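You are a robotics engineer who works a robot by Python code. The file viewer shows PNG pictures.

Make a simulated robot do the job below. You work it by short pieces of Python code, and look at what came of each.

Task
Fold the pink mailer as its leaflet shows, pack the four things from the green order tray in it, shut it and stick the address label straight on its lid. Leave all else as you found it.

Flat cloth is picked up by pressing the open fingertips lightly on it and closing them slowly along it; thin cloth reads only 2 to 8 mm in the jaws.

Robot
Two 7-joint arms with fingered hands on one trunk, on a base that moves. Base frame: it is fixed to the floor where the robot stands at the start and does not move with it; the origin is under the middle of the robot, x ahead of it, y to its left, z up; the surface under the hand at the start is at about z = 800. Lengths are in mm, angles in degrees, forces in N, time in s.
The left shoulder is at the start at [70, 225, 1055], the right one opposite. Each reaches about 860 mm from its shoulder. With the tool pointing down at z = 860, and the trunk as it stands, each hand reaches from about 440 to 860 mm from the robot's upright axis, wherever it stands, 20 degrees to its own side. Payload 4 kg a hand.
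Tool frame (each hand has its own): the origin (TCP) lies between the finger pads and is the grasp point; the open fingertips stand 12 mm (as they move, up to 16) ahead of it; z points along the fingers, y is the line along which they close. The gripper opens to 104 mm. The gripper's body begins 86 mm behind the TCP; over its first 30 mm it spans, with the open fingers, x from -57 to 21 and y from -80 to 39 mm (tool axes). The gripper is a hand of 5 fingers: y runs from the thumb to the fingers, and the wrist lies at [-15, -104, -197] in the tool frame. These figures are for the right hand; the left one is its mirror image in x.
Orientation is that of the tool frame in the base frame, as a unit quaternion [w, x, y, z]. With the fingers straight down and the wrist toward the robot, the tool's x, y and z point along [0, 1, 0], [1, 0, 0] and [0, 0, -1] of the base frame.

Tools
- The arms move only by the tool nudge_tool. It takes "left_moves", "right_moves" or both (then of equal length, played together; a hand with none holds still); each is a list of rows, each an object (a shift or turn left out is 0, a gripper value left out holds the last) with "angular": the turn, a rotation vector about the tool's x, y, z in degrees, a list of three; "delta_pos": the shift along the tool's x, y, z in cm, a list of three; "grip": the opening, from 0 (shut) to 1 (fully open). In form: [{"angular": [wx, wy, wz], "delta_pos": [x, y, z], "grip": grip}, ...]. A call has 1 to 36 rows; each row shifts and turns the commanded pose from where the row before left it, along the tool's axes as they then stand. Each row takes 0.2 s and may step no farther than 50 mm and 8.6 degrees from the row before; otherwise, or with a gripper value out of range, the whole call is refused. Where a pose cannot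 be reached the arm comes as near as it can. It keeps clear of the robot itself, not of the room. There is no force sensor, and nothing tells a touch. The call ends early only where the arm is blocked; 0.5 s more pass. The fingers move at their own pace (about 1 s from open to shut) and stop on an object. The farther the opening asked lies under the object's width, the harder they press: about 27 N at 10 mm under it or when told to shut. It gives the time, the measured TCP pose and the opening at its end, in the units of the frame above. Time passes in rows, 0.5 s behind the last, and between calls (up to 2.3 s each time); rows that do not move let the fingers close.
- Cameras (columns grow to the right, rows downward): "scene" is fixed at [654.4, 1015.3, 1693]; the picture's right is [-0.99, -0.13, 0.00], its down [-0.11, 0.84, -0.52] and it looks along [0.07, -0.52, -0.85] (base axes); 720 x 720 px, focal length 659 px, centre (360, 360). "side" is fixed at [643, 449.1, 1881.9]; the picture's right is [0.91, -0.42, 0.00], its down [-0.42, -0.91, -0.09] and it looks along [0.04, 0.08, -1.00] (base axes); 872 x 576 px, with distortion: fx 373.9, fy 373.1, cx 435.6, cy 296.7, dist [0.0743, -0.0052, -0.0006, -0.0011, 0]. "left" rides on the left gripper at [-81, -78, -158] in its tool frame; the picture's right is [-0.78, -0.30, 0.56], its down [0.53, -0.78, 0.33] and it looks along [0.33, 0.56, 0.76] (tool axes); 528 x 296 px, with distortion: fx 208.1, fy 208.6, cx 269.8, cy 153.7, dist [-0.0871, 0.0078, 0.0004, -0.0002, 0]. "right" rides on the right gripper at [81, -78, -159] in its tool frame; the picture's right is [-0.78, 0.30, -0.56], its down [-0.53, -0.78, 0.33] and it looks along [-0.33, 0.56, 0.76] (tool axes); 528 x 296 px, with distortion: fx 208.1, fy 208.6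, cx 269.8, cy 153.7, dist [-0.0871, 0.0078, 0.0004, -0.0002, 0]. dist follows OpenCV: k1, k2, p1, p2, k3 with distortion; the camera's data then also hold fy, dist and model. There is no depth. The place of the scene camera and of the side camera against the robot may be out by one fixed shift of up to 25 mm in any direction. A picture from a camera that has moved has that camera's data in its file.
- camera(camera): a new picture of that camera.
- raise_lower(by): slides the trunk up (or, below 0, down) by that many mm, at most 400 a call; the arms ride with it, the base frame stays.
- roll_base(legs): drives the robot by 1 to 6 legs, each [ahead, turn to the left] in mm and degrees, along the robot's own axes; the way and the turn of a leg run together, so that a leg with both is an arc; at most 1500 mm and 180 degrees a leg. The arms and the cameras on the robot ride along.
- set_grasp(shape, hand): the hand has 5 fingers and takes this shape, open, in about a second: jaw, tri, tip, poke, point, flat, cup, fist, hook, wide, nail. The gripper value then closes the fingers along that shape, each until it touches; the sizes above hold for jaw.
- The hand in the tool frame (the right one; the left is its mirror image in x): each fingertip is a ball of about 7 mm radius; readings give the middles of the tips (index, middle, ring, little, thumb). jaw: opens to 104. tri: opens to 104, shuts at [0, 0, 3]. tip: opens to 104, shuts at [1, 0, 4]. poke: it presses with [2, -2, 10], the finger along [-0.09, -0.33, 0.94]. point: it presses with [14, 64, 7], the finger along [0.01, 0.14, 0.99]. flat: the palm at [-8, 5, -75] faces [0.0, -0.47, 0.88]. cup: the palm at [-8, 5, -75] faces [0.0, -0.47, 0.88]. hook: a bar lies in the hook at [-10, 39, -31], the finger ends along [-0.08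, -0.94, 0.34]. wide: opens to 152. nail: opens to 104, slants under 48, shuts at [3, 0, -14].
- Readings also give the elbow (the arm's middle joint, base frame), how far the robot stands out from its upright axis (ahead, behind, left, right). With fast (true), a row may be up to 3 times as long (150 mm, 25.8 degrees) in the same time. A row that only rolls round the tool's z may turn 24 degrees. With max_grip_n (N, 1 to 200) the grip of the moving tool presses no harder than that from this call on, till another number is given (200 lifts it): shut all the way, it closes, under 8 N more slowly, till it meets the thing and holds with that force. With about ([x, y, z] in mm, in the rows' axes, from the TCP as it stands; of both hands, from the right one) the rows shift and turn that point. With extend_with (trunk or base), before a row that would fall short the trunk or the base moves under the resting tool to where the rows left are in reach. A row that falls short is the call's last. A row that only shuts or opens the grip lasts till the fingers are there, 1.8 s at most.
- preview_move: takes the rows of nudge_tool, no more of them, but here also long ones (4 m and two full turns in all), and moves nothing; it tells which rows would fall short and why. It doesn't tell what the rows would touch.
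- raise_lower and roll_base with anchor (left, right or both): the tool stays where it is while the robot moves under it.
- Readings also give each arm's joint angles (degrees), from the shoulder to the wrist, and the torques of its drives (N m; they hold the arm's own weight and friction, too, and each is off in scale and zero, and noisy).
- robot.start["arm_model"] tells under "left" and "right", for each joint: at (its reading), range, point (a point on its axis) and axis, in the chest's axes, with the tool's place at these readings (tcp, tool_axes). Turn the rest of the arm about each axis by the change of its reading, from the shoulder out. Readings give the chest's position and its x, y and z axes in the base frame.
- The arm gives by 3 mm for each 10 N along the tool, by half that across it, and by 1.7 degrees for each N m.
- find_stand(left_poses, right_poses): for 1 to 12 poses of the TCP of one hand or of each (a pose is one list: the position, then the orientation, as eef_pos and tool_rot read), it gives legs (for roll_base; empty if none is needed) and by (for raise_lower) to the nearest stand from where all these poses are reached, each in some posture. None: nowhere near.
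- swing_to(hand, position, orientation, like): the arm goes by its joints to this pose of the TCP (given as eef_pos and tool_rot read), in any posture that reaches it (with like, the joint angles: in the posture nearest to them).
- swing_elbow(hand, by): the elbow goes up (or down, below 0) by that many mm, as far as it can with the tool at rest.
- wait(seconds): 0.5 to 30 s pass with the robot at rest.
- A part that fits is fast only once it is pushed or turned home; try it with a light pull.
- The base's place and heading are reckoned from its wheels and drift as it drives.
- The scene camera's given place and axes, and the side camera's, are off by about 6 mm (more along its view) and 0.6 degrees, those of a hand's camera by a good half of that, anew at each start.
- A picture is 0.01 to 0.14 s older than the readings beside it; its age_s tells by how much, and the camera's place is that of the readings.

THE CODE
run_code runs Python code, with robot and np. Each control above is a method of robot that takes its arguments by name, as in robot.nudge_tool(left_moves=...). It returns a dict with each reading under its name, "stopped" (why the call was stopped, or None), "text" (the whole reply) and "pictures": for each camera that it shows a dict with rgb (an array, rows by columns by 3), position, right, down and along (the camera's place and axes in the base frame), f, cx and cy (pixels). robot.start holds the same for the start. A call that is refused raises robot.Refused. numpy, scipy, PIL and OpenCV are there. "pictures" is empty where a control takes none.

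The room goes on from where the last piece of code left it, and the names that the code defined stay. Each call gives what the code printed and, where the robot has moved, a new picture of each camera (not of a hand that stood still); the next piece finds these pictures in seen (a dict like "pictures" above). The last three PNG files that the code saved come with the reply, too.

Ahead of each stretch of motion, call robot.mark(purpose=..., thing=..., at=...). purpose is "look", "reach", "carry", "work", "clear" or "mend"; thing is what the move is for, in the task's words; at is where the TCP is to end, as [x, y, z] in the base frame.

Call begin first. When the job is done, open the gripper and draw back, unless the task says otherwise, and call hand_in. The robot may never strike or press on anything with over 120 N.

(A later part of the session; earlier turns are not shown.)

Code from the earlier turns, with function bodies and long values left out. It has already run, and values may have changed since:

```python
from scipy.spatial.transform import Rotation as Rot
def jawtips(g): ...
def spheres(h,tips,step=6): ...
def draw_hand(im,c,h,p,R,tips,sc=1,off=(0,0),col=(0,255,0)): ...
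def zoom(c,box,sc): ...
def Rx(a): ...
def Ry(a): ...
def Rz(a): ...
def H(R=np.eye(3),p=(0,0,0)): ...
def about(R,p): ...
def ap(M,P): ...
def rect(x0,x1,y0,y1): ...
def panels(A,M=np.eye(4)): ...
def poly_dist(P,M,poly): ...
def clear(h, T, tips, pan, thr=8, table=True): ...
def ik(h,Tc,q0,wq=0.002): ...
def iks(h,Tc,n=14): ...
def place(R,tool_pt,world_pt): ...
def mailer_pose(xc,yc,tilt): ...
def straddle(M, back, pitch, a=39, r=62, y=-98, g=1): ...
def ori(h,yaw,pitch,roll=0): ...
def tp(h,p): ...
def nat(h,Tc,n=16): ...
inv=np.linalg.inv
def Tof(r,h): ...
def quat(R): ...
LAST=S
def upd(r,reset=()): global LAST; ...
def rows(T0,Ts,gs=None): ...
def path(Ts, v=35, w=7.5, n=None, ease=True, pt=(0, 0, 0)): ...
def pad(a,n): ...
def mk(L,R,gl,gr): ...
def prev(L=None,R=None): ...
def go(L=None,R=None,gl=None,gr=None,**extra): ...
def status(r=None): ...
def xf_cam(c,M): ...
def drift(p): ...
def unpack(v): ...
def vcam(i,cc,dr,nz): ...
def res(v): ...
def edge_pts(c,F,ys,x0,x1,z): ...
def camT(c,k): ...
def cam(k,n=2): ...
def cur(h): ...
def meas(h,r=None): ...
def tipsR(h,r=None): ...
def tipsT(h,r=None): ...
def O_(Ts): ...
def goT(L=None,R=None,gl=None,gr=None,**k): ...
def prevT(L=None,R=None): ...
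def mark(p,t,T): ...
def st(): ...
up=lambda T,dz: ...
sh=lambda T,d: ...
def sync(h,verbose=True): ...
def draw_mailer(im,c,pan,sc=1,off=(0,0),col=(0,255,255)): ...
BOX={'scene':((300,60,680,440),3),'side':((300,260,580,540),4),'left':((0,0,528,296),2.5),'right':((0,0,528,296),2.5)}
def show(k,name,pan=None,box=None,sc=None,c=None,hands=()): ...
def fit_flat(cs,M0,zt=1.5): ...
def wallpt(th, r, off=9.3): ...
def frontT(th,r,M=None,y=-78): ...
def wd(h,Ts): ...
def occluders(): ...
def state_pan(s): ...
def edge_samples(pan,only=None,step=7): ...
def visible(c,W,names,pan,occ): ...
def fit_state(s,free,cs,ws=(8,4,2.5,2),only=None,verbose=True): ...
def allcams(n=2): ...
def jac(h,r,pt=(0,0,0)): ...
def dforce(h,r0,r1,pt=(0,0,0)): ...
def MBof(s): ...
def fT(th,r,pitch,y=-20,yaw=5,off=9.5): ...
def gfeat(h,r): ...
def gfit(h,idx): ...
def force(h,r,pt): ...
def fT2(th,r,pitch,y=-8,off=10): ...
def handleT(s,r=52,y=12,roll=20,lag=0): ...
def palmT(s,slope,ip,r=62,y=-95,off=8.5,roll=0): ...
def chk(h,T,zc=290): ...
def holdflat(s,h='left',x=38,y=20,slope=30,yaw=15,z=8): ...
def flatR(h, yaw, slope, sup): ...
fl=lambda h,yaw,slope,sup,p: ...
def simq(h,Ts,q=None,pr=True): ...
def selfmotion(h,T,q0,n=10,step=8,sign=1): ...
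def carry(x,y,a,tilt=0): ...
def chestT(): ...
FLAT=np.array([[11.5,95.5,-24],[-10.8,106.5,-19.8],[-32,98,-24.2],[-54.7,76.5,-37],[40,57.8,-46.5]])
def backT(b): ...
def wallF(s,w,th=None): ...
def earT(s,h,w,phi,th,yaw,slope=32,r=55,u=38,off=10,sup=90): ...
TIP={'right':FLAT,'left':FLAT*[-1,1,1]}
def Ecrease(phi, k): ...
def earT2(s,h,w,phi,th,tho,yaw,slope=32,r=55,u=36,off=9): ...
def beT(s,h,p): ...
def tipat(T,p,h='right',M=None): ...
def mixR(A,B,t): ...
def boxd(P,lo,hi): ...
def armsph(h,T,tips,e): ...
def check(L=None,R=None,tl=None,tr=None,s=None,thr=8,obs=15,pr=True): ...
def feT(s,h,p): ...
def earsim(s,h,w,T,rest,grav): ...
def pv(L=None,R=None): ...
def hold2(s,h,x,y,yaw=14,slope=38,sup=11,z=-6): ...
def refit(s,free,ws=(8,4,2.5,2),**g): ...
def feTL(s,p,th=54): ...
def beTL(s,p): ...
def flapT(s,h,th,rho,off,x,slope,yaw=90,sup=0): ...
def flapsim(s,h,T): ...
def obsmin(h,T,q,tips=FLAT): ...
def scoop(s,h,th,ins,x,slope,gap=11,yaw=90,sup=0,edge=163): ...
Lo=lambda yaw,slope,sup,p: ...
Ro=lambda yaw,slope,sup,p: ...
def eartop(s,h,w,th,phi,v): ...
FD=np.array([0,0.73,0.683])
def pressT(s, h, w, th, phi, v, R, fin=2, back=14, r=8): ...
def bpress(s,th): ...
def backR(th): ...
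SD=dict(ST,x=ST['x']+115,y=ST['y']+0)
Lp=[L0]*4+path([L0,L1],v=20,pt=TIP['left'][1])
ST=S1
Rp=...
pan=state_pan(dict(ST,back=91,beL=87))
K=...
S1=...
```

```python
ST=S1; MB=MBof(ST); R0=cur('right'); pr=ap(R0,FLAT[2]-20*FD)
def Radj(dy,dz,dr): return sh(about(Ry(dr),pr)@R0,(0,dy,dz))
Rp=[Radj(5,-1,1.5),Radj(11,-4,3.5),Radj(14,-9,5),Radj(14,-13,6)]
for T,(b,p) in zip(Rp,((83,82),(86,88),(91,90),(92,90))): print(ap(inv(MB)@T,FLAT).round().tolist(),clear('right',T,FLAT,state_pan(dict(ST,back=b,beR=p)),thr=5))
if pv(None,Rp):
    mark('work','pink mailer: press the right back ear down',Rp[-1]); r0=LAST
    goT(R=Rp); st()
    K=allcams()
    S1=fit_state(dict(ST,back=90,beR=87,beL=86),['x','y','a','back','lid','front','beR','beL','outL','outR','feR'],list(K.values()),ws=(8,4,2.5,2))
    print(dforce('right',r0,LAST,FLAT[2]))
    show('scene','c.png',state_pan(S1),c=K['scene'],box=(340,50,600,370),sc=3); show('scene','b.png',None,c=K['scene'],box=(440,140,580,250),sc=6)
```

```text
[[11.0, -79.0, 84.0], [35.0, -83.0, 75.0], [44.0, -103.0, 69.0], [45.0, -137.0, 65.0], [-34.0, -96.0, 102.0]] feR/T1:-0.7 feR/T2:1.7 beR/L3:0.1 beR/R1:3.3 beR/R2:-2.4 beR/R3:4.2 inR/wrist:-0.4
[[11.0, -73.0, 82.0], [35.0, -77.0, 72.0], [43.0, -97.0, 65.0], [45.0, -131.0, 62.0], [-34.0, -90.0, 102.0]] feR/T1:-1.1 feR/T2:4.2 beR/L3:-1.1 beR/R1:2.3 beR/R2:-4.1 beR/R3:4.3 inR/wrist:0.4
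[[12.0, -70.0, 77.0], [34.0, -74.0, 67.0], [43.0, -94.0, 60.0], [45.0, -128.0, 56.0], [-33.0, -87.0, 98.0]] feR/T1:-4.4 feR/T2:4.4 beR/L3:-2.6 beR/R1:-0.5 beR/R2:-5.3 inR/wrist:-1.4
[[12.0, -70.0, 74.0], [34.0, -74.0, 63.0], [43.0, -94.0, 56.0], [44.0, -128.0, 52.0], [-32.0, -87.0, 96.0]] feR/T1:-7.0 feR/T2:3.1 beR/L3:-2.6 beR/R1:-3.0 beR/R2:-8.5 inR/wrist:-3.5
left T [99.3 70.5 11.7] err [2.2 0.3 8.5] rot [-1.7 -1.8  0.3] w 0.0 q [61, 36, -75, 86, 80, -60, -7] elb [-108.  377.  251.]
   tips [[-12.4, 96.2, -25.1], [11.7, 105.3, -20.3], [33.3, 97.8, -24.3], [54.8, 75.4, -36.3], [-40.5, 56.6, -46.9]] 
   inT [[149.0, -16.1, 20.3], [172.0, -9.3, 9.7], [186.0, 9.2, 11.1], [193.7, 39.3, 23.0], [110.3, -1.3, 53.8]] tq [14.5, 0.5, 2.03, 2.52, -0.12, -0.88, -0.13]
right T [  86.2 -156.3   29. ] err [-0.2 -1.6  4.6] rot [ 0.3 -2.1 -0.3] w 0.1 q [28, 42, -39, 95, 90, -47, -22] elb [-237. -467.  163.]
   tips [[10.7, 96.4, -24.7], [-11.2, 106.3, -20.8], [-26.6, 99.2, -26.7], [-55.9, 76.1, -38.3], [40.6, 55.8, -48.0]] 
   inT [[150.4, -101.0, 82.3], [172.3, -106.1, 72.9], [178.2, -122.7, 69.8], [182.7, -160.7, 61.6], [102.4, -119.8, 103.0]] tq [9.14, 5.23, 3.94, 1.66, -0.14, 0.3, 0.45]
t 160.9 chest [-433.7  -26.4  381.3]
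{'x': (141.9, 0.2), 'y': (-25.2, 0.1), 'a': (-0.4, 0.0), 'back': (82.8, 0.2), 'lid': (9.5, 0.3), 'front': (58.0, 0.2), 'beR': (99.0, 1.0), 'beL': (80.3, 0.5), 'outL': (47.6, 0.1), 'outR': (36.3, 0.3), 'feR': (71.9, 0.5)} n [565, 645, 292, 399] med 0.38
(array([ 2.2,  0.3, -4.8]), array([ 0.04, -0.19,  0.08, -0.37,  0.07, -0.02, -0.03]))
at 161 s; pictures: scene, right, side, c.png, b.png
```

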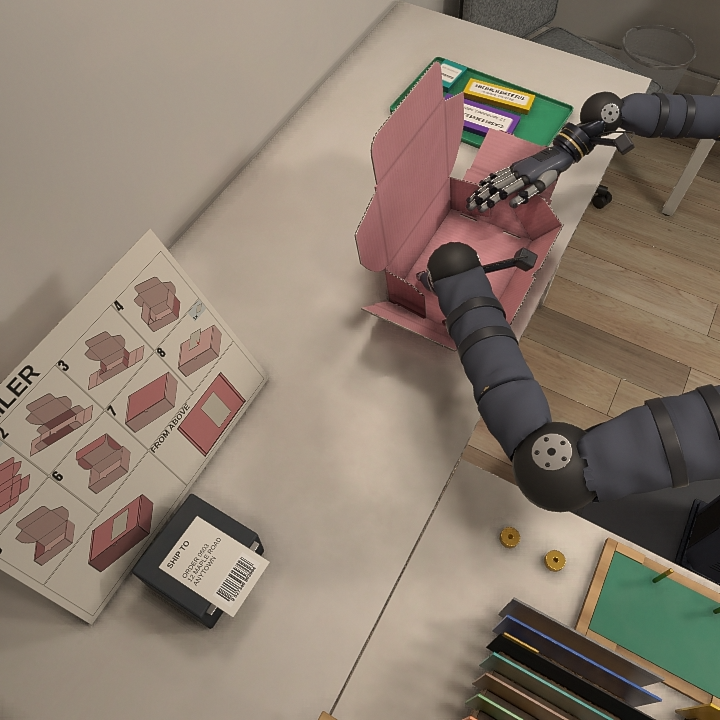

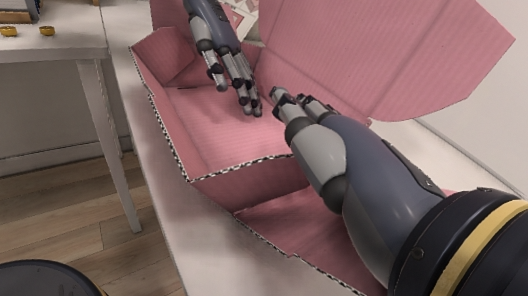

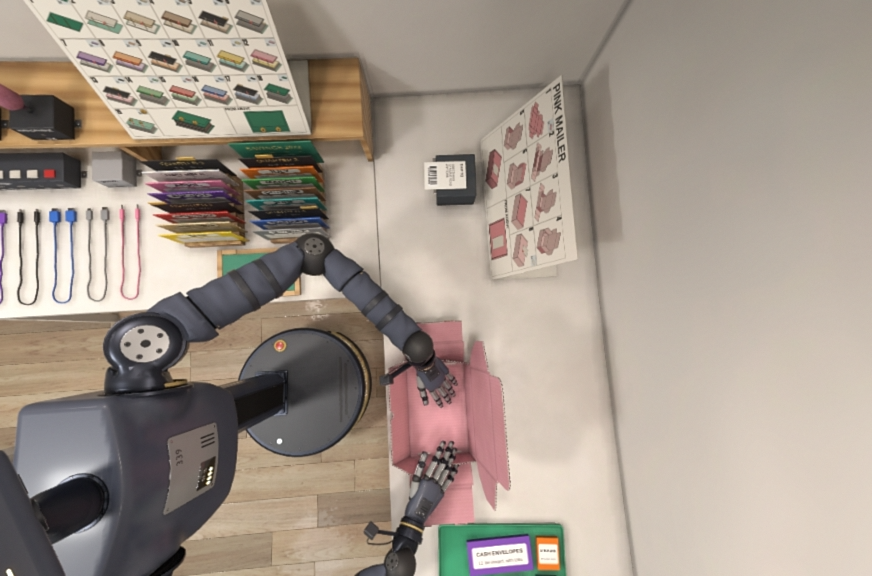

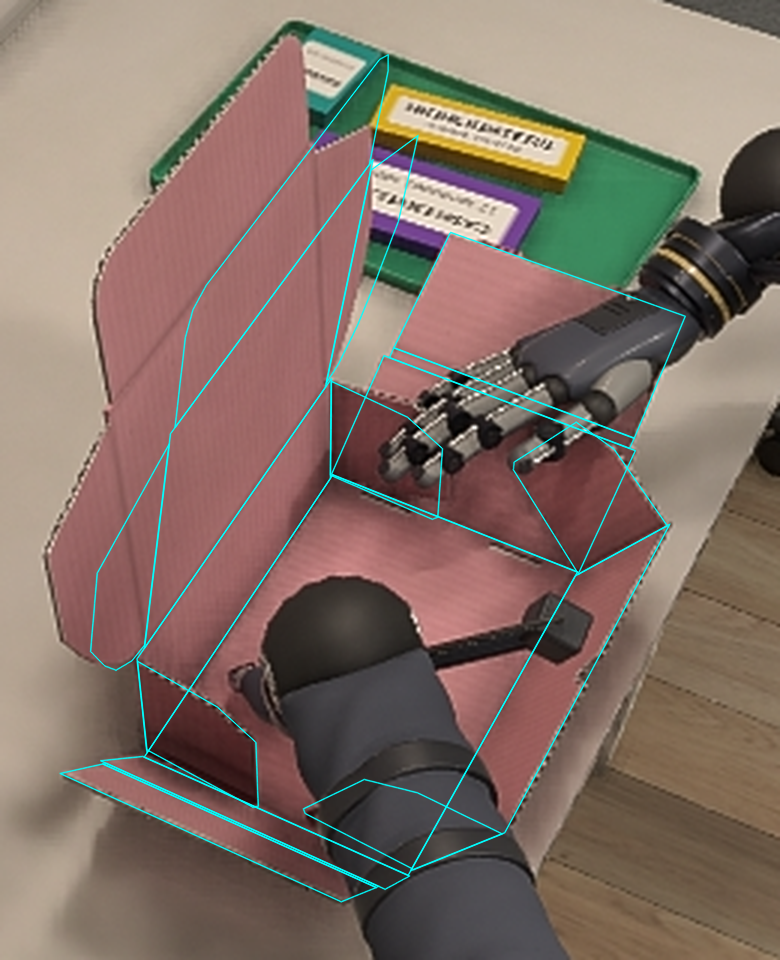

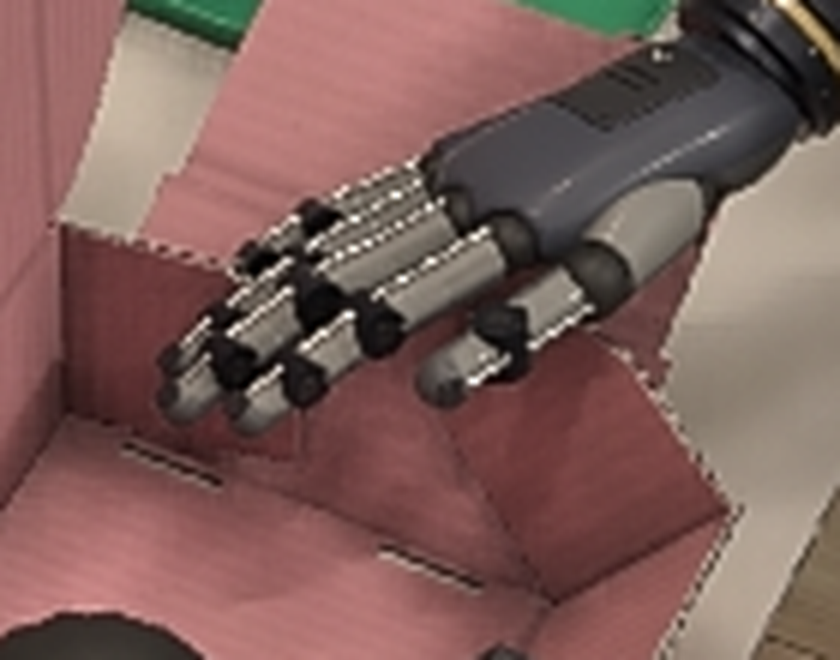

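```python
S1=fit_state(dict(ST,x=141.9,y=-25.2,a=-0.4,back=82.5,lid=-2.5,beR=84,beL=80,outR=36),['x','y','a','back','lid','front','beR','beL','outL','outR','feR'],list(K.values()),ws=(5,3,2.5,2))
print(clear('right',meas('right'),tipsR('right'),state_pan(S1),thr=8)); print(clear('left',meas('left'),FLAT,state_pan(S1),thr=12))
ST=S1; R0=cur('right'); Rp=[sh(R0,(-4,1,0.5)),sh(R0,(-9,2,1)),sh(R0,(-12,3,1))]
r1=LAST; goT(R=Rp); st()
K=allcams()
S1=fit_state(dict(ST,back=88),['x','y','a','back','front','beR','beL','outL','outR','feR'],list(K.values()),ws=(14,8,4,2.5,2))
print(dforce('right',r0,LAST,FLAT[2]))
show('scene','c.png',state_pan(S1),c=K['scene'],box=(340,50,600,370),sc=3); show('scene','b.png',None,c=K['scene'],box=(440,140,580,250),sc=6)
```

```text
{'x': (141.8, 0.2), 'y': (-25.1, 0.1), 'a': (-0.3, 0.0), 'back': (82.6, 0.2), 'lid': (-3.1, 0.3), 'front': (58.1, 0.2), 'beR': (87.4, 1.1), 'beL': (80.2, 0.4), 'outL': (47.7, 0.1), 'outR': (36.3, 0.2), 'feR': (71.9, 0.4)} n [718, 731, 307, 427] med 0.27
feR/T1:-4.9 feR/T2:-2.9 beR/L3:2.6 beR/R1:5.8 beR/R2:-0.6 beR/R3:4.8 inR/palm:5.0 inR/wrist:-3.9
base/I3:10.6 base/M3:0.5 base/R3:2.5 beL/palm:11.2 table/M3:2.1 table/R3:4.1
left T [101.6  70.3  10.3] err [4.5 0.1 7.1] rot [-1.8 -1.9  0.4] w 0.0 q [61, 36, -75, 86, 80, -60, -7] elb [-108.  377.  251.]
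   tips [[-12.4, 96.2, -25.1], [10.3, 105.1, -18.8], [33.3, 97.0, -24.1], [54.8, 75.4, -36.3], [-40.5, 56.6, -46.9]] 
   inT [[151.4, -16.2, 19.1], [172.8, -9.9, 7.3], [187.8, 9.8, 9.8], [196.0, 39.3, 21.7], [112.7, -1.4, 52.5]] tq [13.6, 0.57, 1.73, 2.62, 0.02, -0.82, -0.19]
right T [  74.1 -154.6   26.1] err [-0.2 -2.9  0.7] rot [ 0.1 -0.8 -0.7] w 0.1 q [26, 44, -39, 97, 89, -46, -20] elb [-242. -473.  167.]
   tips [[10.7, 96.4, -24.7], [-11.2, 106.3, -20.8], [-33.1, 96.0, -22.5], [-56.9, 74.7, -36.4], [40.6, 55.8, -48.0]] 
   inT [[139.9, -99.5, 77.7], [161.5, -104.8, 67.9], [168.9, -125.5, 57.5], [170.7, -160.1, 54.1], [92.3, -117.9, 99.5]] tq [11.57, 4.19, 4.68, 4.34, 0.31, 0.47, 0.28]
t 162.0 chest [-432.4  -26.4  379.3]
{'x': (141.9, 0.1), 'y': (-25.2, 0.1), 'a': (-0.4, 0.0), 'back': (91.6, 0.1), 'front': (57.8, 0.2), 'beR': (89.8, 0.6), 'beL': (88.4, 0.8), 'outL': (47.4, 0.1), 'outR': (35.8, 0.2), 'feR': (72.1, 0.5)} n [701, 674, 275, 408] med 0.27
(array([ 0.3,  1.3, -0.9]), array([ 0.95, -0.13,  0.03,  0.22, -0.09, -0.09,  0.04]))
at 162 s; pictures: scene, right, side, c.png, b.png
```

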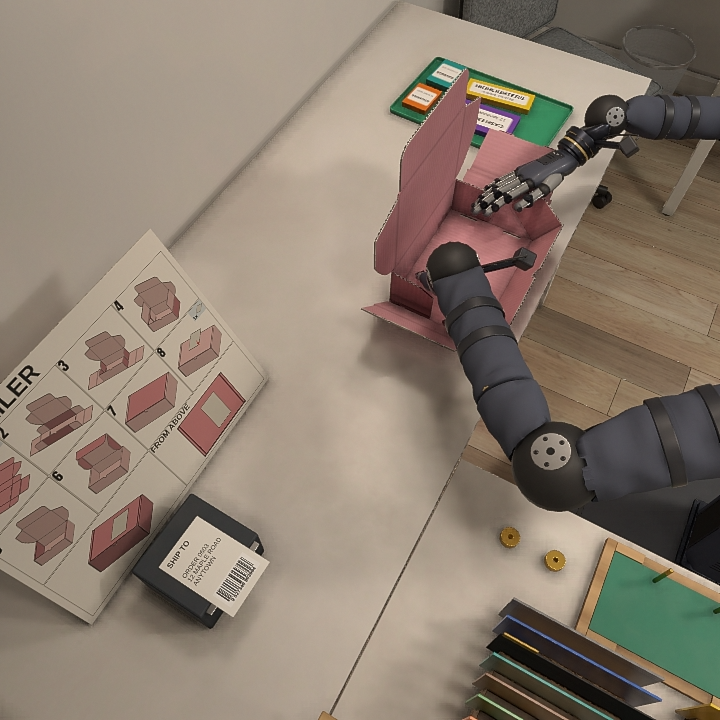

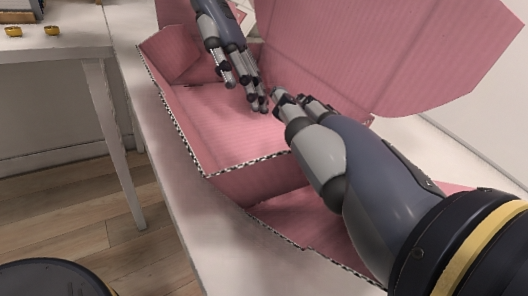

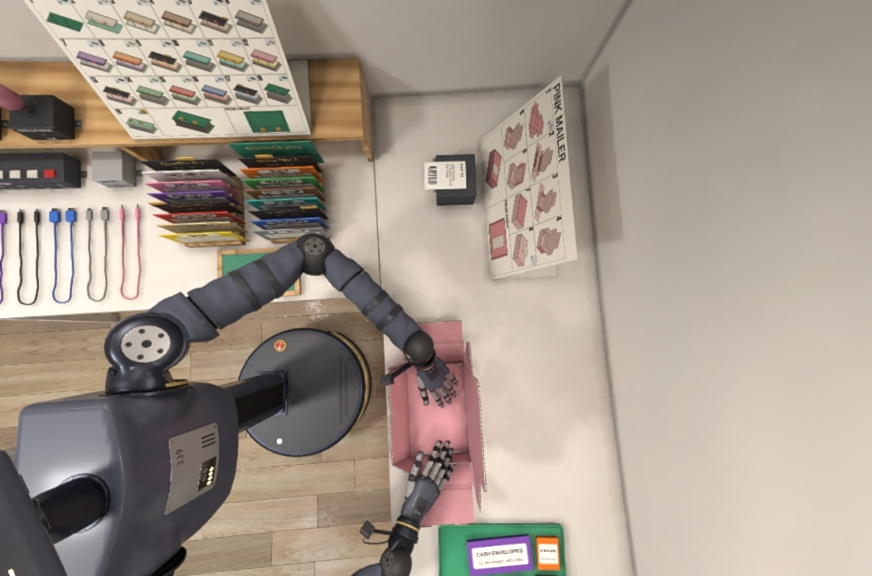

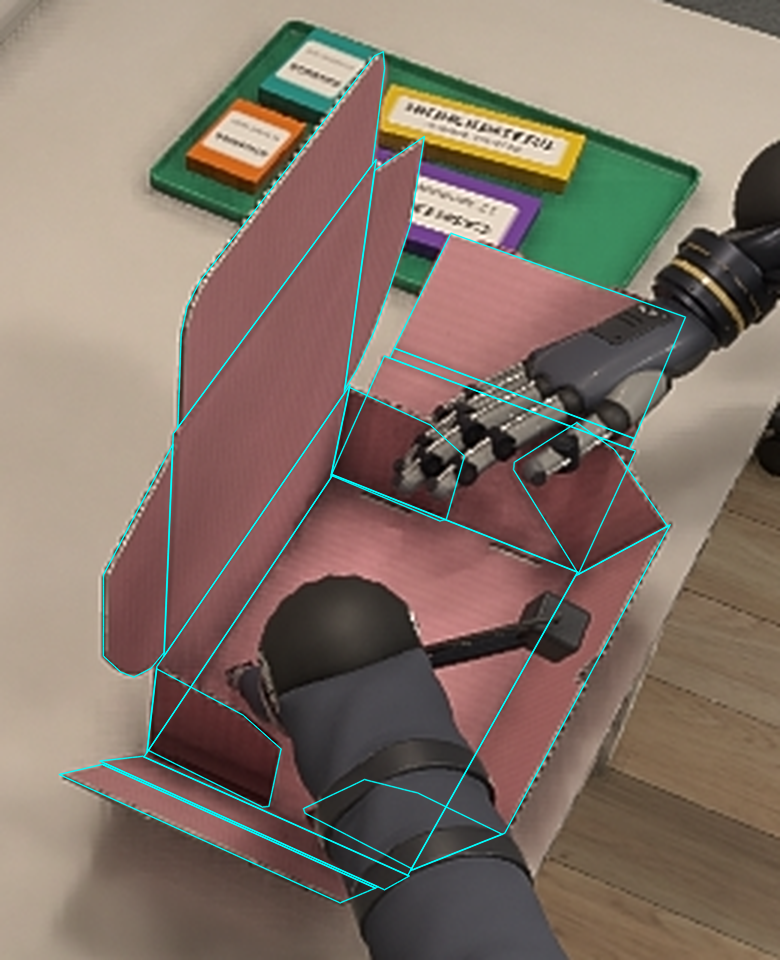

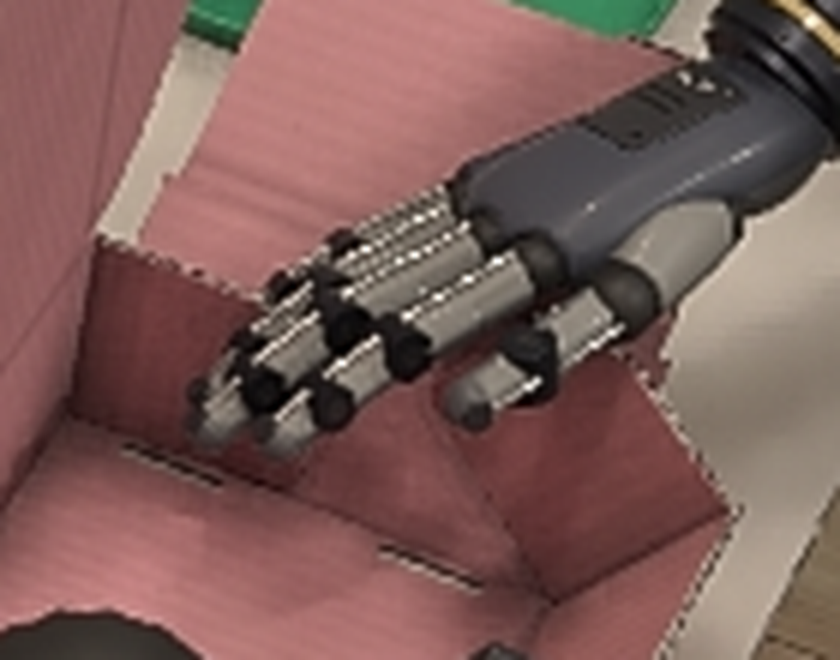

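```python
ST=S1; MB=MBof(ST); Lo=lambda yaw,slope,sup,p: MB@fl('left',yaw,slope,sup,p)
def frontsim(s,T,h='left',tips=FLAT):
    sp,tag=spheres(h,tips); Q=ap(inv(MBof(s))@T,sp[:,:3]); a=-(Q[:,0]+81.8); rr=np.hypot(a,Q[:,2]); rad=sp[:,3]+1.0
    ang=np.degrees(np.arctan2(Q[:,2],a)); ex=np.maximum(rr-78.2,0); ok=(abs(Q[:,1])<123)&(ex<rad)
    if not ok.any(): return None
    ph=(ang+np.degrees(np.sqrt(np.maximum(rad**2-ex**2,0))/np.minimum(rr,78.2)))[ok]; i=ph.argmax(); return round(ph[i]),str(tag[ok][i]),round(rr[ok][i]),round(Q[ok][i,1])
for yaw,sl,sup in ((60,34,19),(60,30,40),(50,30,20),(64,40,30)):
    print(yaw,sl,sup,[ (frontsim(ST,Lo(yaw,sl,sup,(x,-70,z))),wd('left',[Lo(yaw,sl,sup,(x,-70,z))])[0]) for x,z in((-145,40),(-130,44),(-115,50),(-100,54))])
print(ap(inv(MB),tipsT('right')).round(), ap(inv(MB)@meas('right'),[84,-84,-167]).round())
```

```text
60 34 19 [((47, 'L3', 64, -16), 323), ((60, 'L3', 57, -16), 332), ((77, 'L3', 54, -16), 341), ((94, 'L3', 55, -16), 351)]
60 30 40 [((39, 'R2', 82, -32), 326), ((50, 'M2', 78, -56), 334), ((64, 'R3', 50, -49), 342), ((83, 'R3', 47, -49), 351)]
50 30 20 [((41, 'R2', 81, -37), 311), ((52, 'R3', 58, -48), 319), ((68, 'R3', 53, -48), 325), ((86, 'R3', 52, -48), 334)]
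64 40 30 [((46, 'R2', 82, -33), 327), ((58, 'R2', 79, -29), 337), ((74, 'L3', 54, -15), 346), ((91, 'L3', 54, -15), 357)]
[[  -1.  -74.   77.]
 [  20.  -80.   67.]
 [  28. -100.   57.]
 [  30. -135.   53.]
 [ -49.  -93.   99.]] [-168. -213.  183.]
at 162 s; pictures: none, as the robot has not moved
```

```python
L0=cur('left'); R0=cur('right')
W=[(-148,-78,52),(-130,-78,56),(-115,-78,62),(-102,-78,66)]
print([frontsim(ST,Lo(54,28,22,p)) for p in W])
Lp1=[L0]+path([L0,sh(L0,(-3,0,35)),Lo(60,40,20,(-25,-5,100)),Lo(56,30,21,(-110,-50,112)),Lo(54,27,22,(-152,-74,82)),Lo(54,28,22,W[0])],v=34,w=7,pt=TIP['left'][1])
Lp2=path([Lo(54,28,22,p) for p in W],v=12,pt=TIP['left'][1])
Rp=[sh(R0,(-1,0,-4)),sh(R0,(-1.5,0,-7))]
print(len(Lp1),len(Lp2),wd('left',Lp1+Lp2)); check(Lp1,None,tl=FLAT,s=ST,thr=10); check(Lp1+Lp2,None,tl=FLAT); simq('left',Lp1+Lp2)
```

```text
[(45, 'R3', 82, -50), (59, 'R3', 65, -57), (73, 'R3', 63, -57), (86, 'R3', 62, -57)]
12 6 [502, 496, 478, 443, 404, 373, 342, 314, 293, 286, 301, 312, 315, 320, 325, 329, 334, 337]
0  l:table/M3:-7 l:base/M3:-6 l:beL/palm:2
1  l:base/M3:3 l:beL/palm:10
end q {'left': [30, 42, -74, 129, 17, -46, 53], 'right': [27, 43, -40, 96, 89, -48, -19]}
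0  l:table/M3:-7
end q {'left': [37, 41, -73, 125, 27, -44, 50], 'right': [27, 43, -40, 96, 89, -48, -19]}
   ([61, 35, -76, 85, 80, -62, -6], [-108, 368, 249], 0)
   ([62, 43, -72, 101, 79, -60, 6], [-128, 404, 264], 0)
   ([52, 50, -71, 123, 58, -48, 32], [-171, 433, 244], 0)
   ([33, 45, -72, 135, 22, -50, 53], [-213, 413, 176], 0)
   ([30, 42, -74, 129, 18, -46, 53], [-221, 402, 160], 0)
   ([35, 42, -73, 126, 24, -45, 51], [-202, 400, 171], 0)
   ([37, 41, -73, 125, 27, -44, 50], [-194, 398, 176], 0)
at 162 s; pictures: none, as the robot has not moved
```

```python
Lp2=path([Lo(54,28,22,p) for p in W[:3]]+[Lo(54,28,22,(-111,-78,63))],v=12,pt=TIP['left'][1])
if pv(Lp1+Lp2,Rp):
    mark('work','pink mailer: front wall upright',Lp2[-1]); r1=LAST
    goT(L=Lp1+Lp2,R=Rp); st()
    K=allcams()
    S1=fit_state(dict(ST,front=76,feL=76,feR=76),['x','y','a','back','front','beR','beL','outL','outR','feR','feL'],list(K.values()),ws=(10,6,4,2.5,2))
    print(dforce('right',r1,LAST,FLAT[2]))
    show('scene','c.png',state_pan(S1),c=K['scene'],box=(340,50,600,370),sc=3); show('right','b.png',state_pan(S1),c=K['right'],sc=2)
```

```text
left T [-59.9 -50.2  27.5] err [-1.6  1.5  1.3] rot [-0.1 -0.   0.1] w 0.0 q [35, 42, -72, 126, 25, -45, 50] elb [-201.  398.  172.]
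   tips [[-12.4, 96.2, -25.1], [10.1, 105.3, -18.4], [32.5, 97.1, -21.8], [54.8, 75.4, -36.3], [-40.5, 56.6, -46.9]] 
   inT [[6.3, -108.0, 75.6], [27.5, -100.9, 64.0], [36.0, -79.2, 57.9], [34.9, -44.9, 59.1], [-40.8, -94.3, 96.3]] tq [15.09, 1.55, 7.46, 5.36, -0.96, 1.08, -0.2]
right T [  75.3 -151.7   23.4] err [ 2.4 -0.1  5. ] rot [ 0.1 -1.8 -0.6] w 0.1 q [26, 43, -39, 97, 89, -46, -21] elb [-247. -474.  164.]
   tips [[10.7, 96.4, -24.7], [-11.2, 106.3, -20.8], [-32.9, 97.5, -25.0], [-54.9, 76.1, -36.1], [40.0, 57.1, -47.6]] 
   inT [[140.1, -96.6, 76.2], [161.9, -101.9, 66.7], [170.6, -122.7, 59.2], [171.0, -154.9, 54.0], [93.4, -114.5, 96.9]] tq [8.75, 5.03, 2.92, 1.91, -0.02, -0.34, 0.45]
t 165.9 chest [-432.2  -26.4  379.8]
{'x': (137.0, 0.1), 'y': (-26.2, 0.1), 'a': (2.7, 0.0), 'back': (92.8, 0.1), 'front': (79.6, 0.2), 'beR': (90.8, 1.1), 'beL': (87.9, 0.6), 'outL': (46.5, 0.1), 'outR': (33.5, 0.2), 'feR': (252.4, 0.8), 'feL': (76.1, 0.5)} n [840, 835, 176, 417] med 0.37
(array([-0.2, -0.7, -4.7]), array([-0.25, -0.12,  0.04, -0.56,  0.18,  0.02, -0.02]))
at 166 s; pictures: scene, right, left, side, c.png, b.png
```

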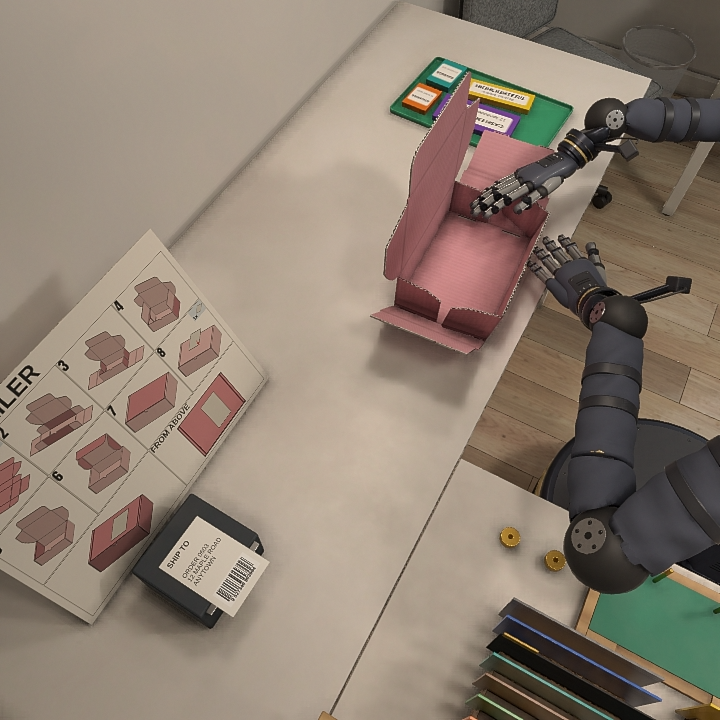

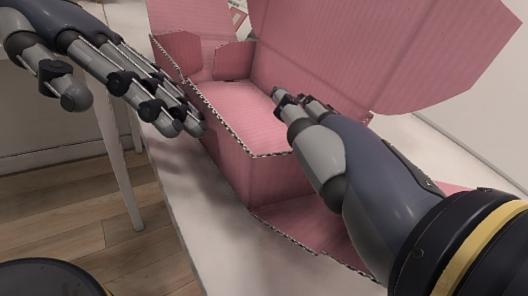

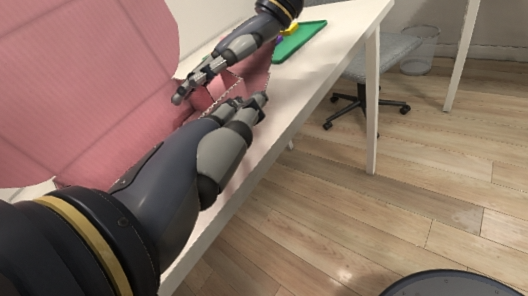

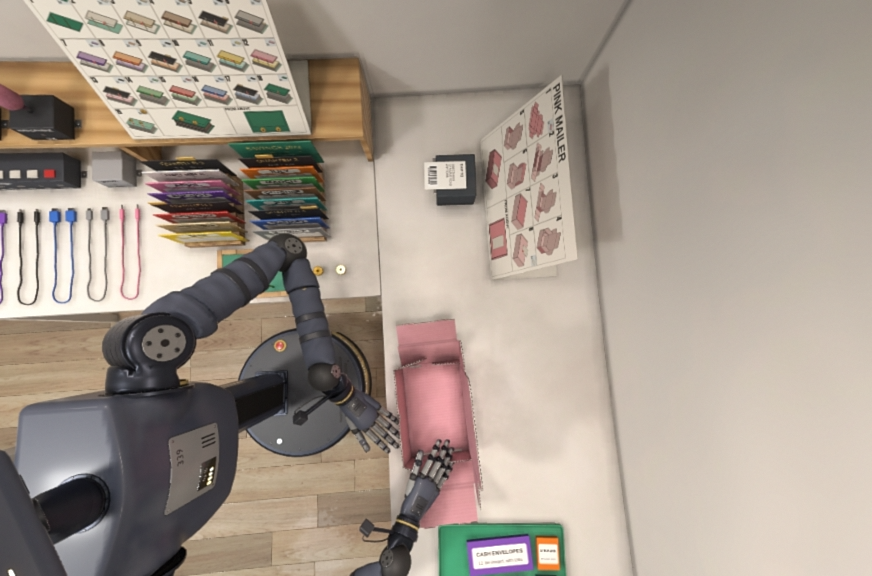

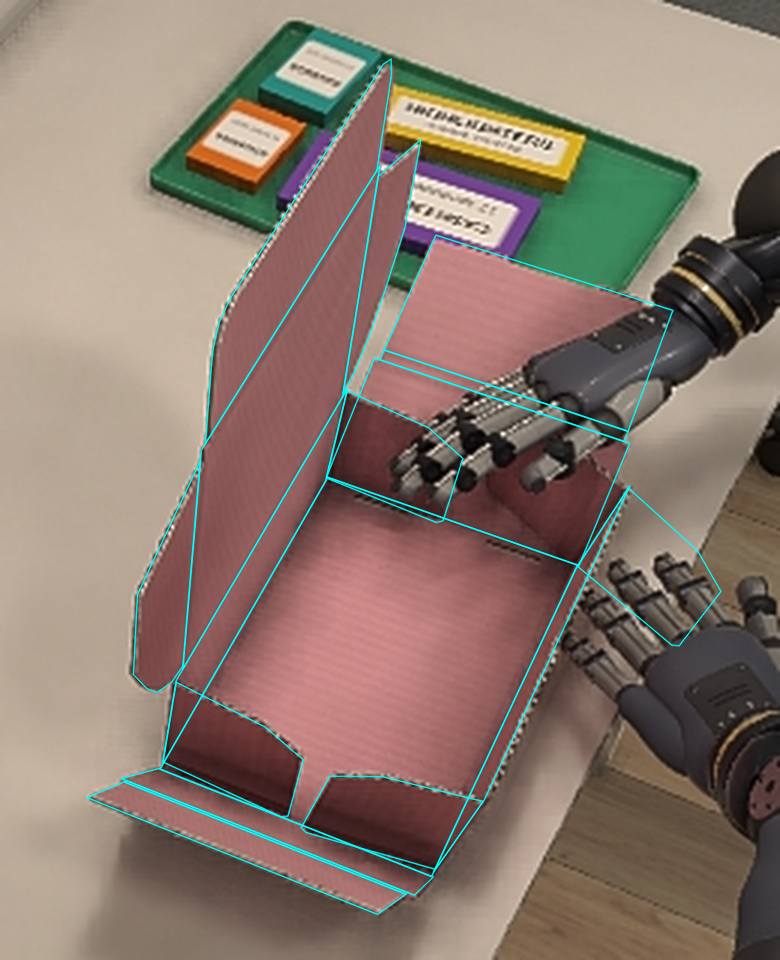

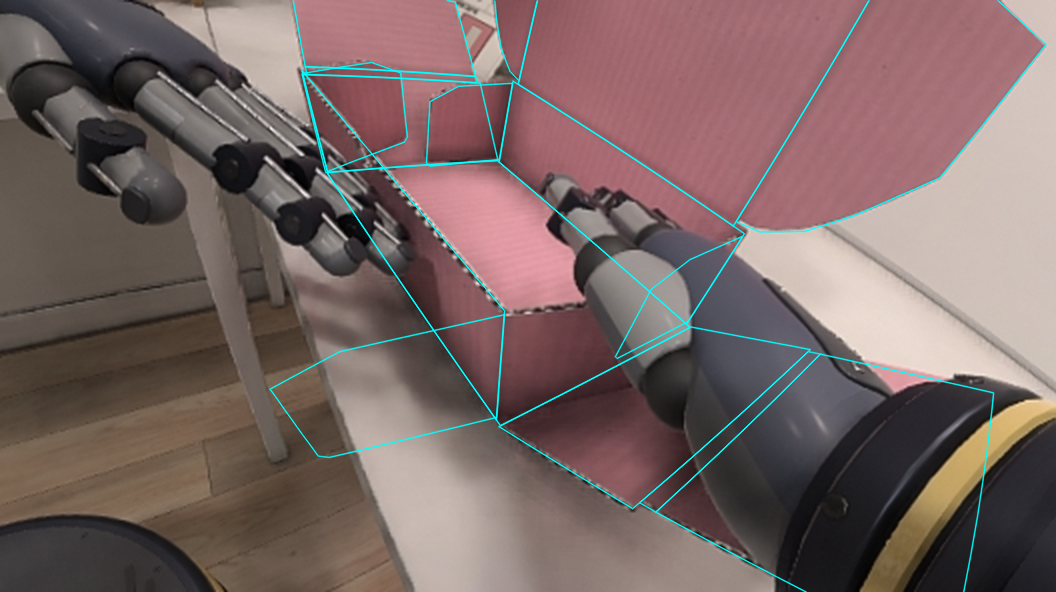

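```python
S1=fit_state(dict(S1,feR=73),['x','y','a','back','lid','front','beR','beL','outL','outR','feR','feL'],list(K.values()),ws=(4,2.5,2))
ST=S1; MB=MBof(ST); Lo=lambda yaw,slope,sup,p: MB@fl('left',yaw,slope,sup,p)
print(frontsim(ST,meas('left')),[frontsim(ST,sh(cur('left'),(d,0,1))) for d in(5,8,11)])
Rm=meas('right'); print(clear('right',Rm,FLAT,state_pan(ST),thr=10))
pr=ap(Rm,FLAT[2]-28*FD); ax=Rm[:3,:3]@FD
for ang in (0,8,14,20,26):
    T=about(Rot.from_rotvec(-np.radians(ang)*ax).as_matrix(),pr)@Rm
    print(ang,ap(inv(MB)@T,FLAT)[[0,3,4]].round().tolist(),clear('right',T,FLAT,state_pan(dict(ST,front=88,feR=85)),thr=7))
```

```text
{'x': (136.7, 0.1), 'y': (-26.1, 0.2), 'a': (2.7, 0.0), 'back': (92.3, 0.2), 'lid': (-2.5, 0.3), 'front': (79.9, 0.2), 'beR': (91.8, 1.1), 'beL': (88.0, 0.6), 'outL': (46.6, 0.1), 'outR': (33.7, 0.2), 'feR': (70.8, 0.5), 'feL': (76.3, 0.5)} n [842, 831, 172, 436] med 0.36
(79, 'L3', 62, -14) [(85, 'L3', 60, -17), (87, 'L3', 60, -17), (90, 'L3', 59, -17)]
feR/L1:9.9 feR/R1:5.2 feR/T1:4.8 feR/T2:6.8 beR/L3:1.4 beR/R1:6.5 beR/R2:-2.7 beR/R3:1.7 inR/wrist:5.7
0 [[-1.0, -70.0, 75.0], [28.0, -130.0, 54.0], [-47.0, -85.0, 95.0]] beR/L3:1.4 beR/R1:6.5 beR/R2:-2.7 beR/R3:1.7 inR/wrist:5.7
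8 [[-4.0, -71.0, 69.0], [31.0, -130.0, 57.0], [-51.0, -87.0, 86.0]] feR/T1:4.6 feR/T2:2.0 beR/L3:1.5 beR/R1:6.5 beR/R2:-2.7 beR/R3:1.8 inR/wrist:2.3
14 [[-6.0, -72.0, 65.0], [32.0, -130.0, 59.0], [-53.0, -89.0, 79.0]] feR/I1:2.8 feR/M1:4.8 feR/T1:3.2 feR/T2:-3.6 beR/L3:1.4 beR/R1:6.4 beR/R2:-2.8 beR/R3:1.8 inR/wrist:-0.3
20 [[-7.0, -73.0, 61.0], [33.0, -130.0, 61.0], [-55.0, -92.0, 72.0]] feR/I1:-1.5 feR/M1:2.5 feR/R1:6.9 feR/T1:4.4 feR/T2:-9.0 feR/T3:3.6 beR/L3:1.1 beR/R1:6.3 beR/R2:-2.8 beR/R3:1.8 inR/wrist:-2.8
26 [[-8.0, -75.0, 57.0], [34.0, -130.0, 63.0], [-56.0, -95.0, 65.0]] feR/I1:-5.6 feR/M1:0.2 feR/R1:6.7 feR/T2:-8.3 feR/T3:0.5 beR/L3:0.7 beR/R1:6.2 beR/R2:-2.9 beR/R3:1.8 inR/wrist:-5.3
at 166 s; pictures: none, as the robot has not moved
```

```python
L0=cur('left'); R0=cur('right')
Lp=[sh(L0,(3,0,0.5)),sh(L0,(7,0,1)),sh(L0,(10,0,1.2))]
Rp=[R0]*3+[about(Rot.from_rotvec(-np.radians(a)*ax).as_matrix(),pr)@R0 for a in (5,11,15)]
if pv(Lp,Rp):
    r1=LAST; goT(L=Lp,R=Rp); st()
    K=allcams()
    S1=fit_state(dict(ST,front=87,feL=83,feR=80),['x','y','a','back','front','beR','beL','outL','outR','feR','feL'],list(K.values()),ws=(6,4,2.5,2))
    print(dforce('right',r1,LAST,FLAT[2]),dforce('left',r1,LAST,TIP['left'][2])); print(clear('right',meas('right'),tipsR('right'),state_pan(S1),thr=7))
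    show('scene','c.png',state_pan(S1),c=K['scene'],box=(350,130,600,370),sc=4); show('right','b.png',state_pan(S1),c=K['right'],sc=2)
```

```text
left T [-50.2 -51.9  29.6] err [-1.9 -0.2  2.2] rot [ 0.1 -0.2  0.1] w 0.0 q [36, 41, -72, 124, 27, -44, 49] elb [-198.  398.  171.]
   tips [[-12.4, 96.2, -25.1], [10.1, 105.3, -18.4], [33.4, 98.5, -25.3], [54.8, 75.4, -36.3], [-40.5, 56.6, -46.9]] 
   inT [[15.8, -109.8, 77.8], [37.0, -102.7, 66.2], [47.4, -79.8, 63.4], [44.4, -46.7, 61.5], [-31.3, -96.2, 98.3]] tq [14.62, 2.84, 7.92, 5.26, -1.06, 1.0, -0.11]
right T [  88.9 -166.7    9.6] err [2.2 0.2 5.3] rot [ 0.3 -1.  -0.7] w 0.1 q [26, 43, -40, 96, 86, -44, -33] elb [-244. -474.  166.]
   tips [[10.7, 96.4, -24.7], [-11.2, 106.3, -20.8], [-34.6, 98.2, -24.5], [-55.0, 72.9, -33.5], [40.5, 56.8, -47.7]] 
   inT [[137.2, -99.2, 65.5], [160.8, -103.2, 61.0], [174.4, -123.9, 57.5], [175.0, -157.4, 53.9], [88.5, -119.5, 79.7]] tq [8.13, 5.66, 2.64, 1.14, -0.42, -0.48, 0.1]
t 167.6 chest [-432.6  -26.9  381.3]
{'x': (141.5, 0.1), 'y': (-28.4, 0.2), 'a': (2.4, 0.0), 'back': (92.6, 0.1), 'front': (88.1, 0.2), 'beR': (93.4, 1.1), 'beL': (87.9, 0.9), 'outL': (47.6, 0.1), 'outR': (35.0, 0.5), 'feR': (75.2, 1.2), 'feL': (82.1, 0.8)} n [815, 793, 135, 315] med 0.43
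(array([-1.6, -1.4, -0.2]), array([-0.02, -0.03, -0.06, -0.56, -0.35,  0.13, -0.35])) (array([-0.9,  2.7,  1.1]), array([-0.63,  0.35,  0.08, -0.12,  0.01,  0.1 ,  0.03]))
feR/I1:4.6 feR/M1:5.9 feR/R1:5.7 feR/T1:-0.4 feR/T2:-5.3 beR/L3:2.8 beR/R1:6.3 beR/R2:-4.4 beR/R3:0.3 inR/palm:6.8 inR/wrist:-2.0
at 168 s; pictures: scene, right, left, side, c.png, b.png
```

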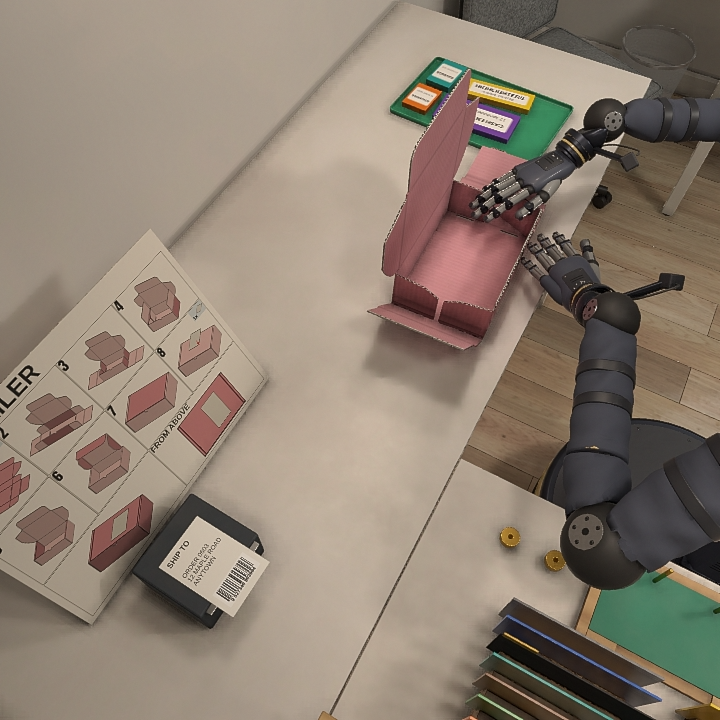

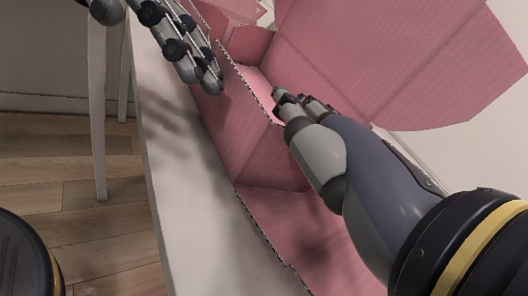

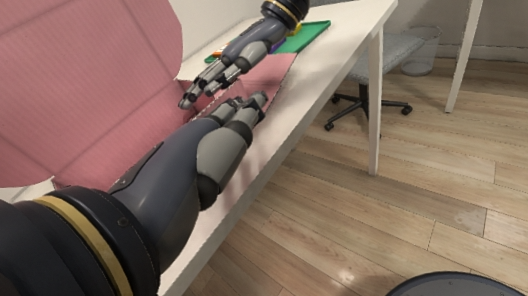

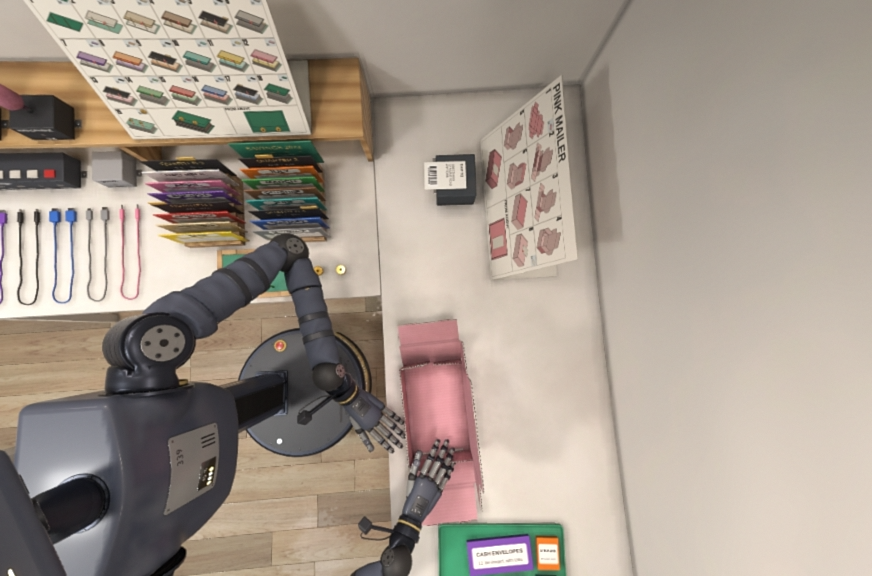

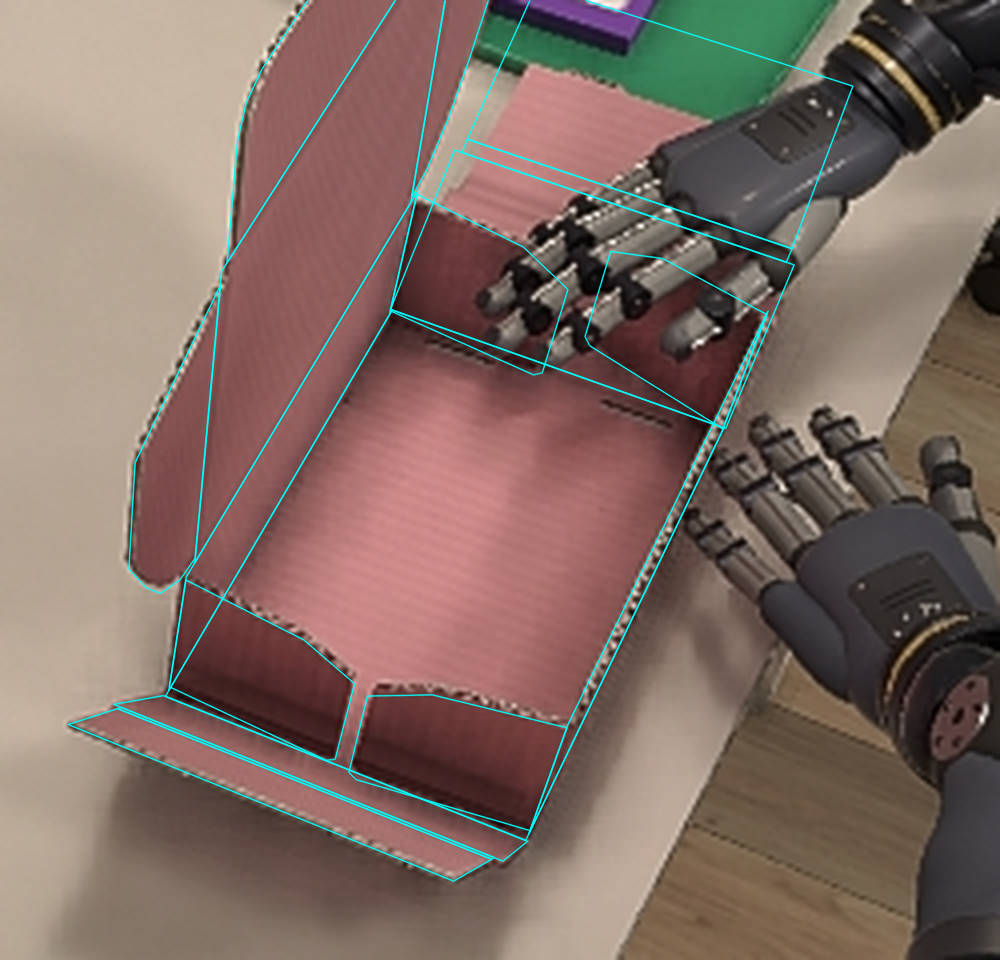

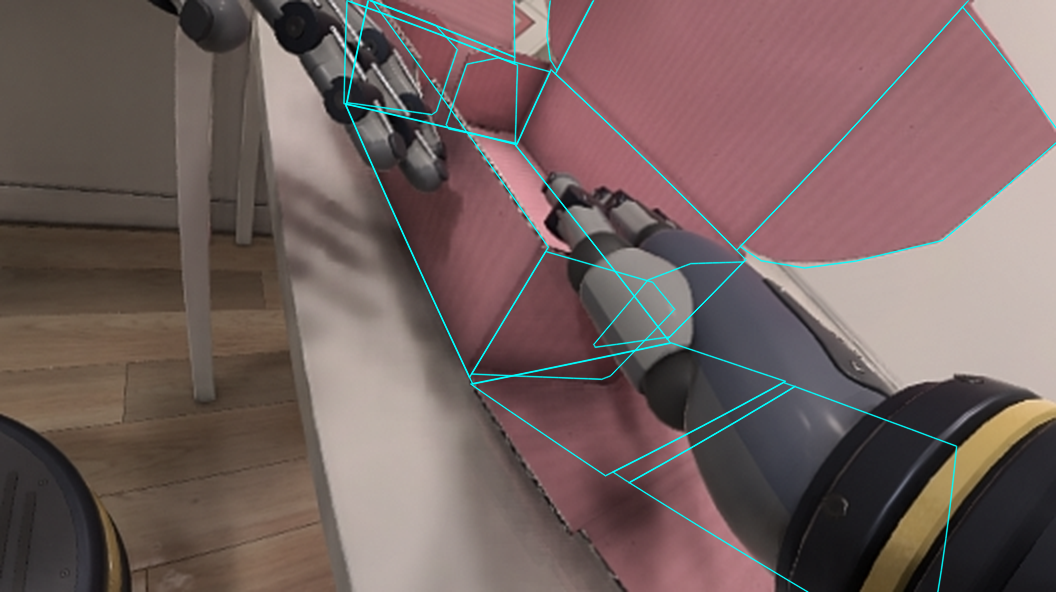

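```python
S1=fit_state(dict(S1,outR=14,feR=73,feL=84),['x','y','a','back','lid','front','beL','outL','outR','feR','feL'],list(K.values()),ws=(8,4,2.5,2))
ST=S1; MB=MBof(ST)
def jawT(s,h,F,Th,x=-5,yaw=90,g=None):
    F=np.array(F,float); Th=np.array(Th,float); d=F-Th; D=np.linalg.norm(d); p=np.degrees(np.arctan2(d[1],-d[0])); sy=1 if h=='left' else -1
    gg=np.clip((D-15)/104,0,1) if g is None else g; t=jawtips(gg); mid=(t[1]+t[4])/2; mid[0]=0; c=(F+Th)/2
    return MBof(s)@place(ori(h,yaw,p),mid,(x,sy*c[0],c[1])),gg,p
KF=[((243,84),(302,31)),((210,110),(269,57)),((156,130),(215,76)),((104,122),(163,68)),((76.4,96.2),(138,58)),((73.4,72.8),(137,57)),((82.2,52.7),(135.5,54)),((97.6,41.7),(134.5,50)),((112,38),(134,45))]
KS=[(47,0),(55,5),(72,25),(85,55),(89,90),(90,115),(90,140),(90,162),(90,180)]
for (F,Th),(o,i) in zip(KF,KS):
    T,g,p=jawT(ST,'left',F,Th); print(o,i,round(g,2),round(p),wd('left',[T]),clear('left',T,jawtips(g),state_pan(dict(ST,outL=o,inL=i,feL=88)),thr=8))
```

```text
{'x': (141.7, 0.2), 'y': (-28.4, 0.2), 'a': (2.4, 0.0), 'back': (92.8, 0.2), 'lid': (-2.6, 0.3), 'front': (88.1, 0.2), 'beL': (88.0, 0.9), 'outL': (47.6, 0.1), 'outR': (11.6, 0.2), 'feR': (73.7, 1.3), 'feL': (82.1, 0.8)} n [826, 798, 171, 329] med 0.41
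47 0 0.62 42 [607] inL/M2:7.8
55 5 0.62 42 [585] inL/I2:6.3 inL/I3:2.6 inL/L2:8.0 inL/L3:6.0 inL/M2:-4.9 inL/M3:-4.9 inL/R2:-2.4 inL/R3:-2.4
72 25 0.62 42 [562] inL/I3:2.8 inL/M2:7.4 inL/M3:2.3 inL/R3:4.7
85 55 0.62 42 [553] inL/I3:3.7 inL/M3:3.1 inL/R3:7.1
89 90 0.55 32 [539] feL/T3:4.7 beL/T3:6.2 outL/T3:2.8 inL/I3:4.1 inL/M3:3.6 inL/R3:7.5
90 115 0.49 14 [524] feL/T3:3.5 beL/T3:5.0 outL/T3:2.6 inL/I3:3.6 inL/M3:3.2 inL/R3:6.9
90 140 0.37 -1 [520] feL/T3:1.8 beL/T3:3.5 outL/T2:6.5 outL/T3:0.9 brL/T2:7.1 brL/T3:7.1 inL/I3:3.0 inL/M3:2.8 inL/R3:6.2
90 162 0.22 -13 [522] feL/T2:6.0 feL/T3:0.6 beL/T3:2.7 outL/T2:3.2 outL/T3:-0.2 brL/T2:3.2 brL/T3:5.4 inL/I3:1.5 inL/M3:1.4 inL/R3:4.3
90 180 0.08 -18 [524] feL/I3:5.4 feL/T2:3.6 feL/T3:0.1 beL/M3:5.5 beL/R3:7.1 beL/T2:7.6 beL/T3:2.4 outL/I3:6.4 outL/M3:6.4 outL/T2:2.3 outL/T3:-0.7 brL/T2:2.4 brL/T3:8.0 inL/I2:7.1 inL/I3:-0.1 inL/L3:7.4 inL/M3:-0.1 inL/R3:2.1 inL/T3:5.8
at 168 s; pictures: none, as the robot has not moved
```

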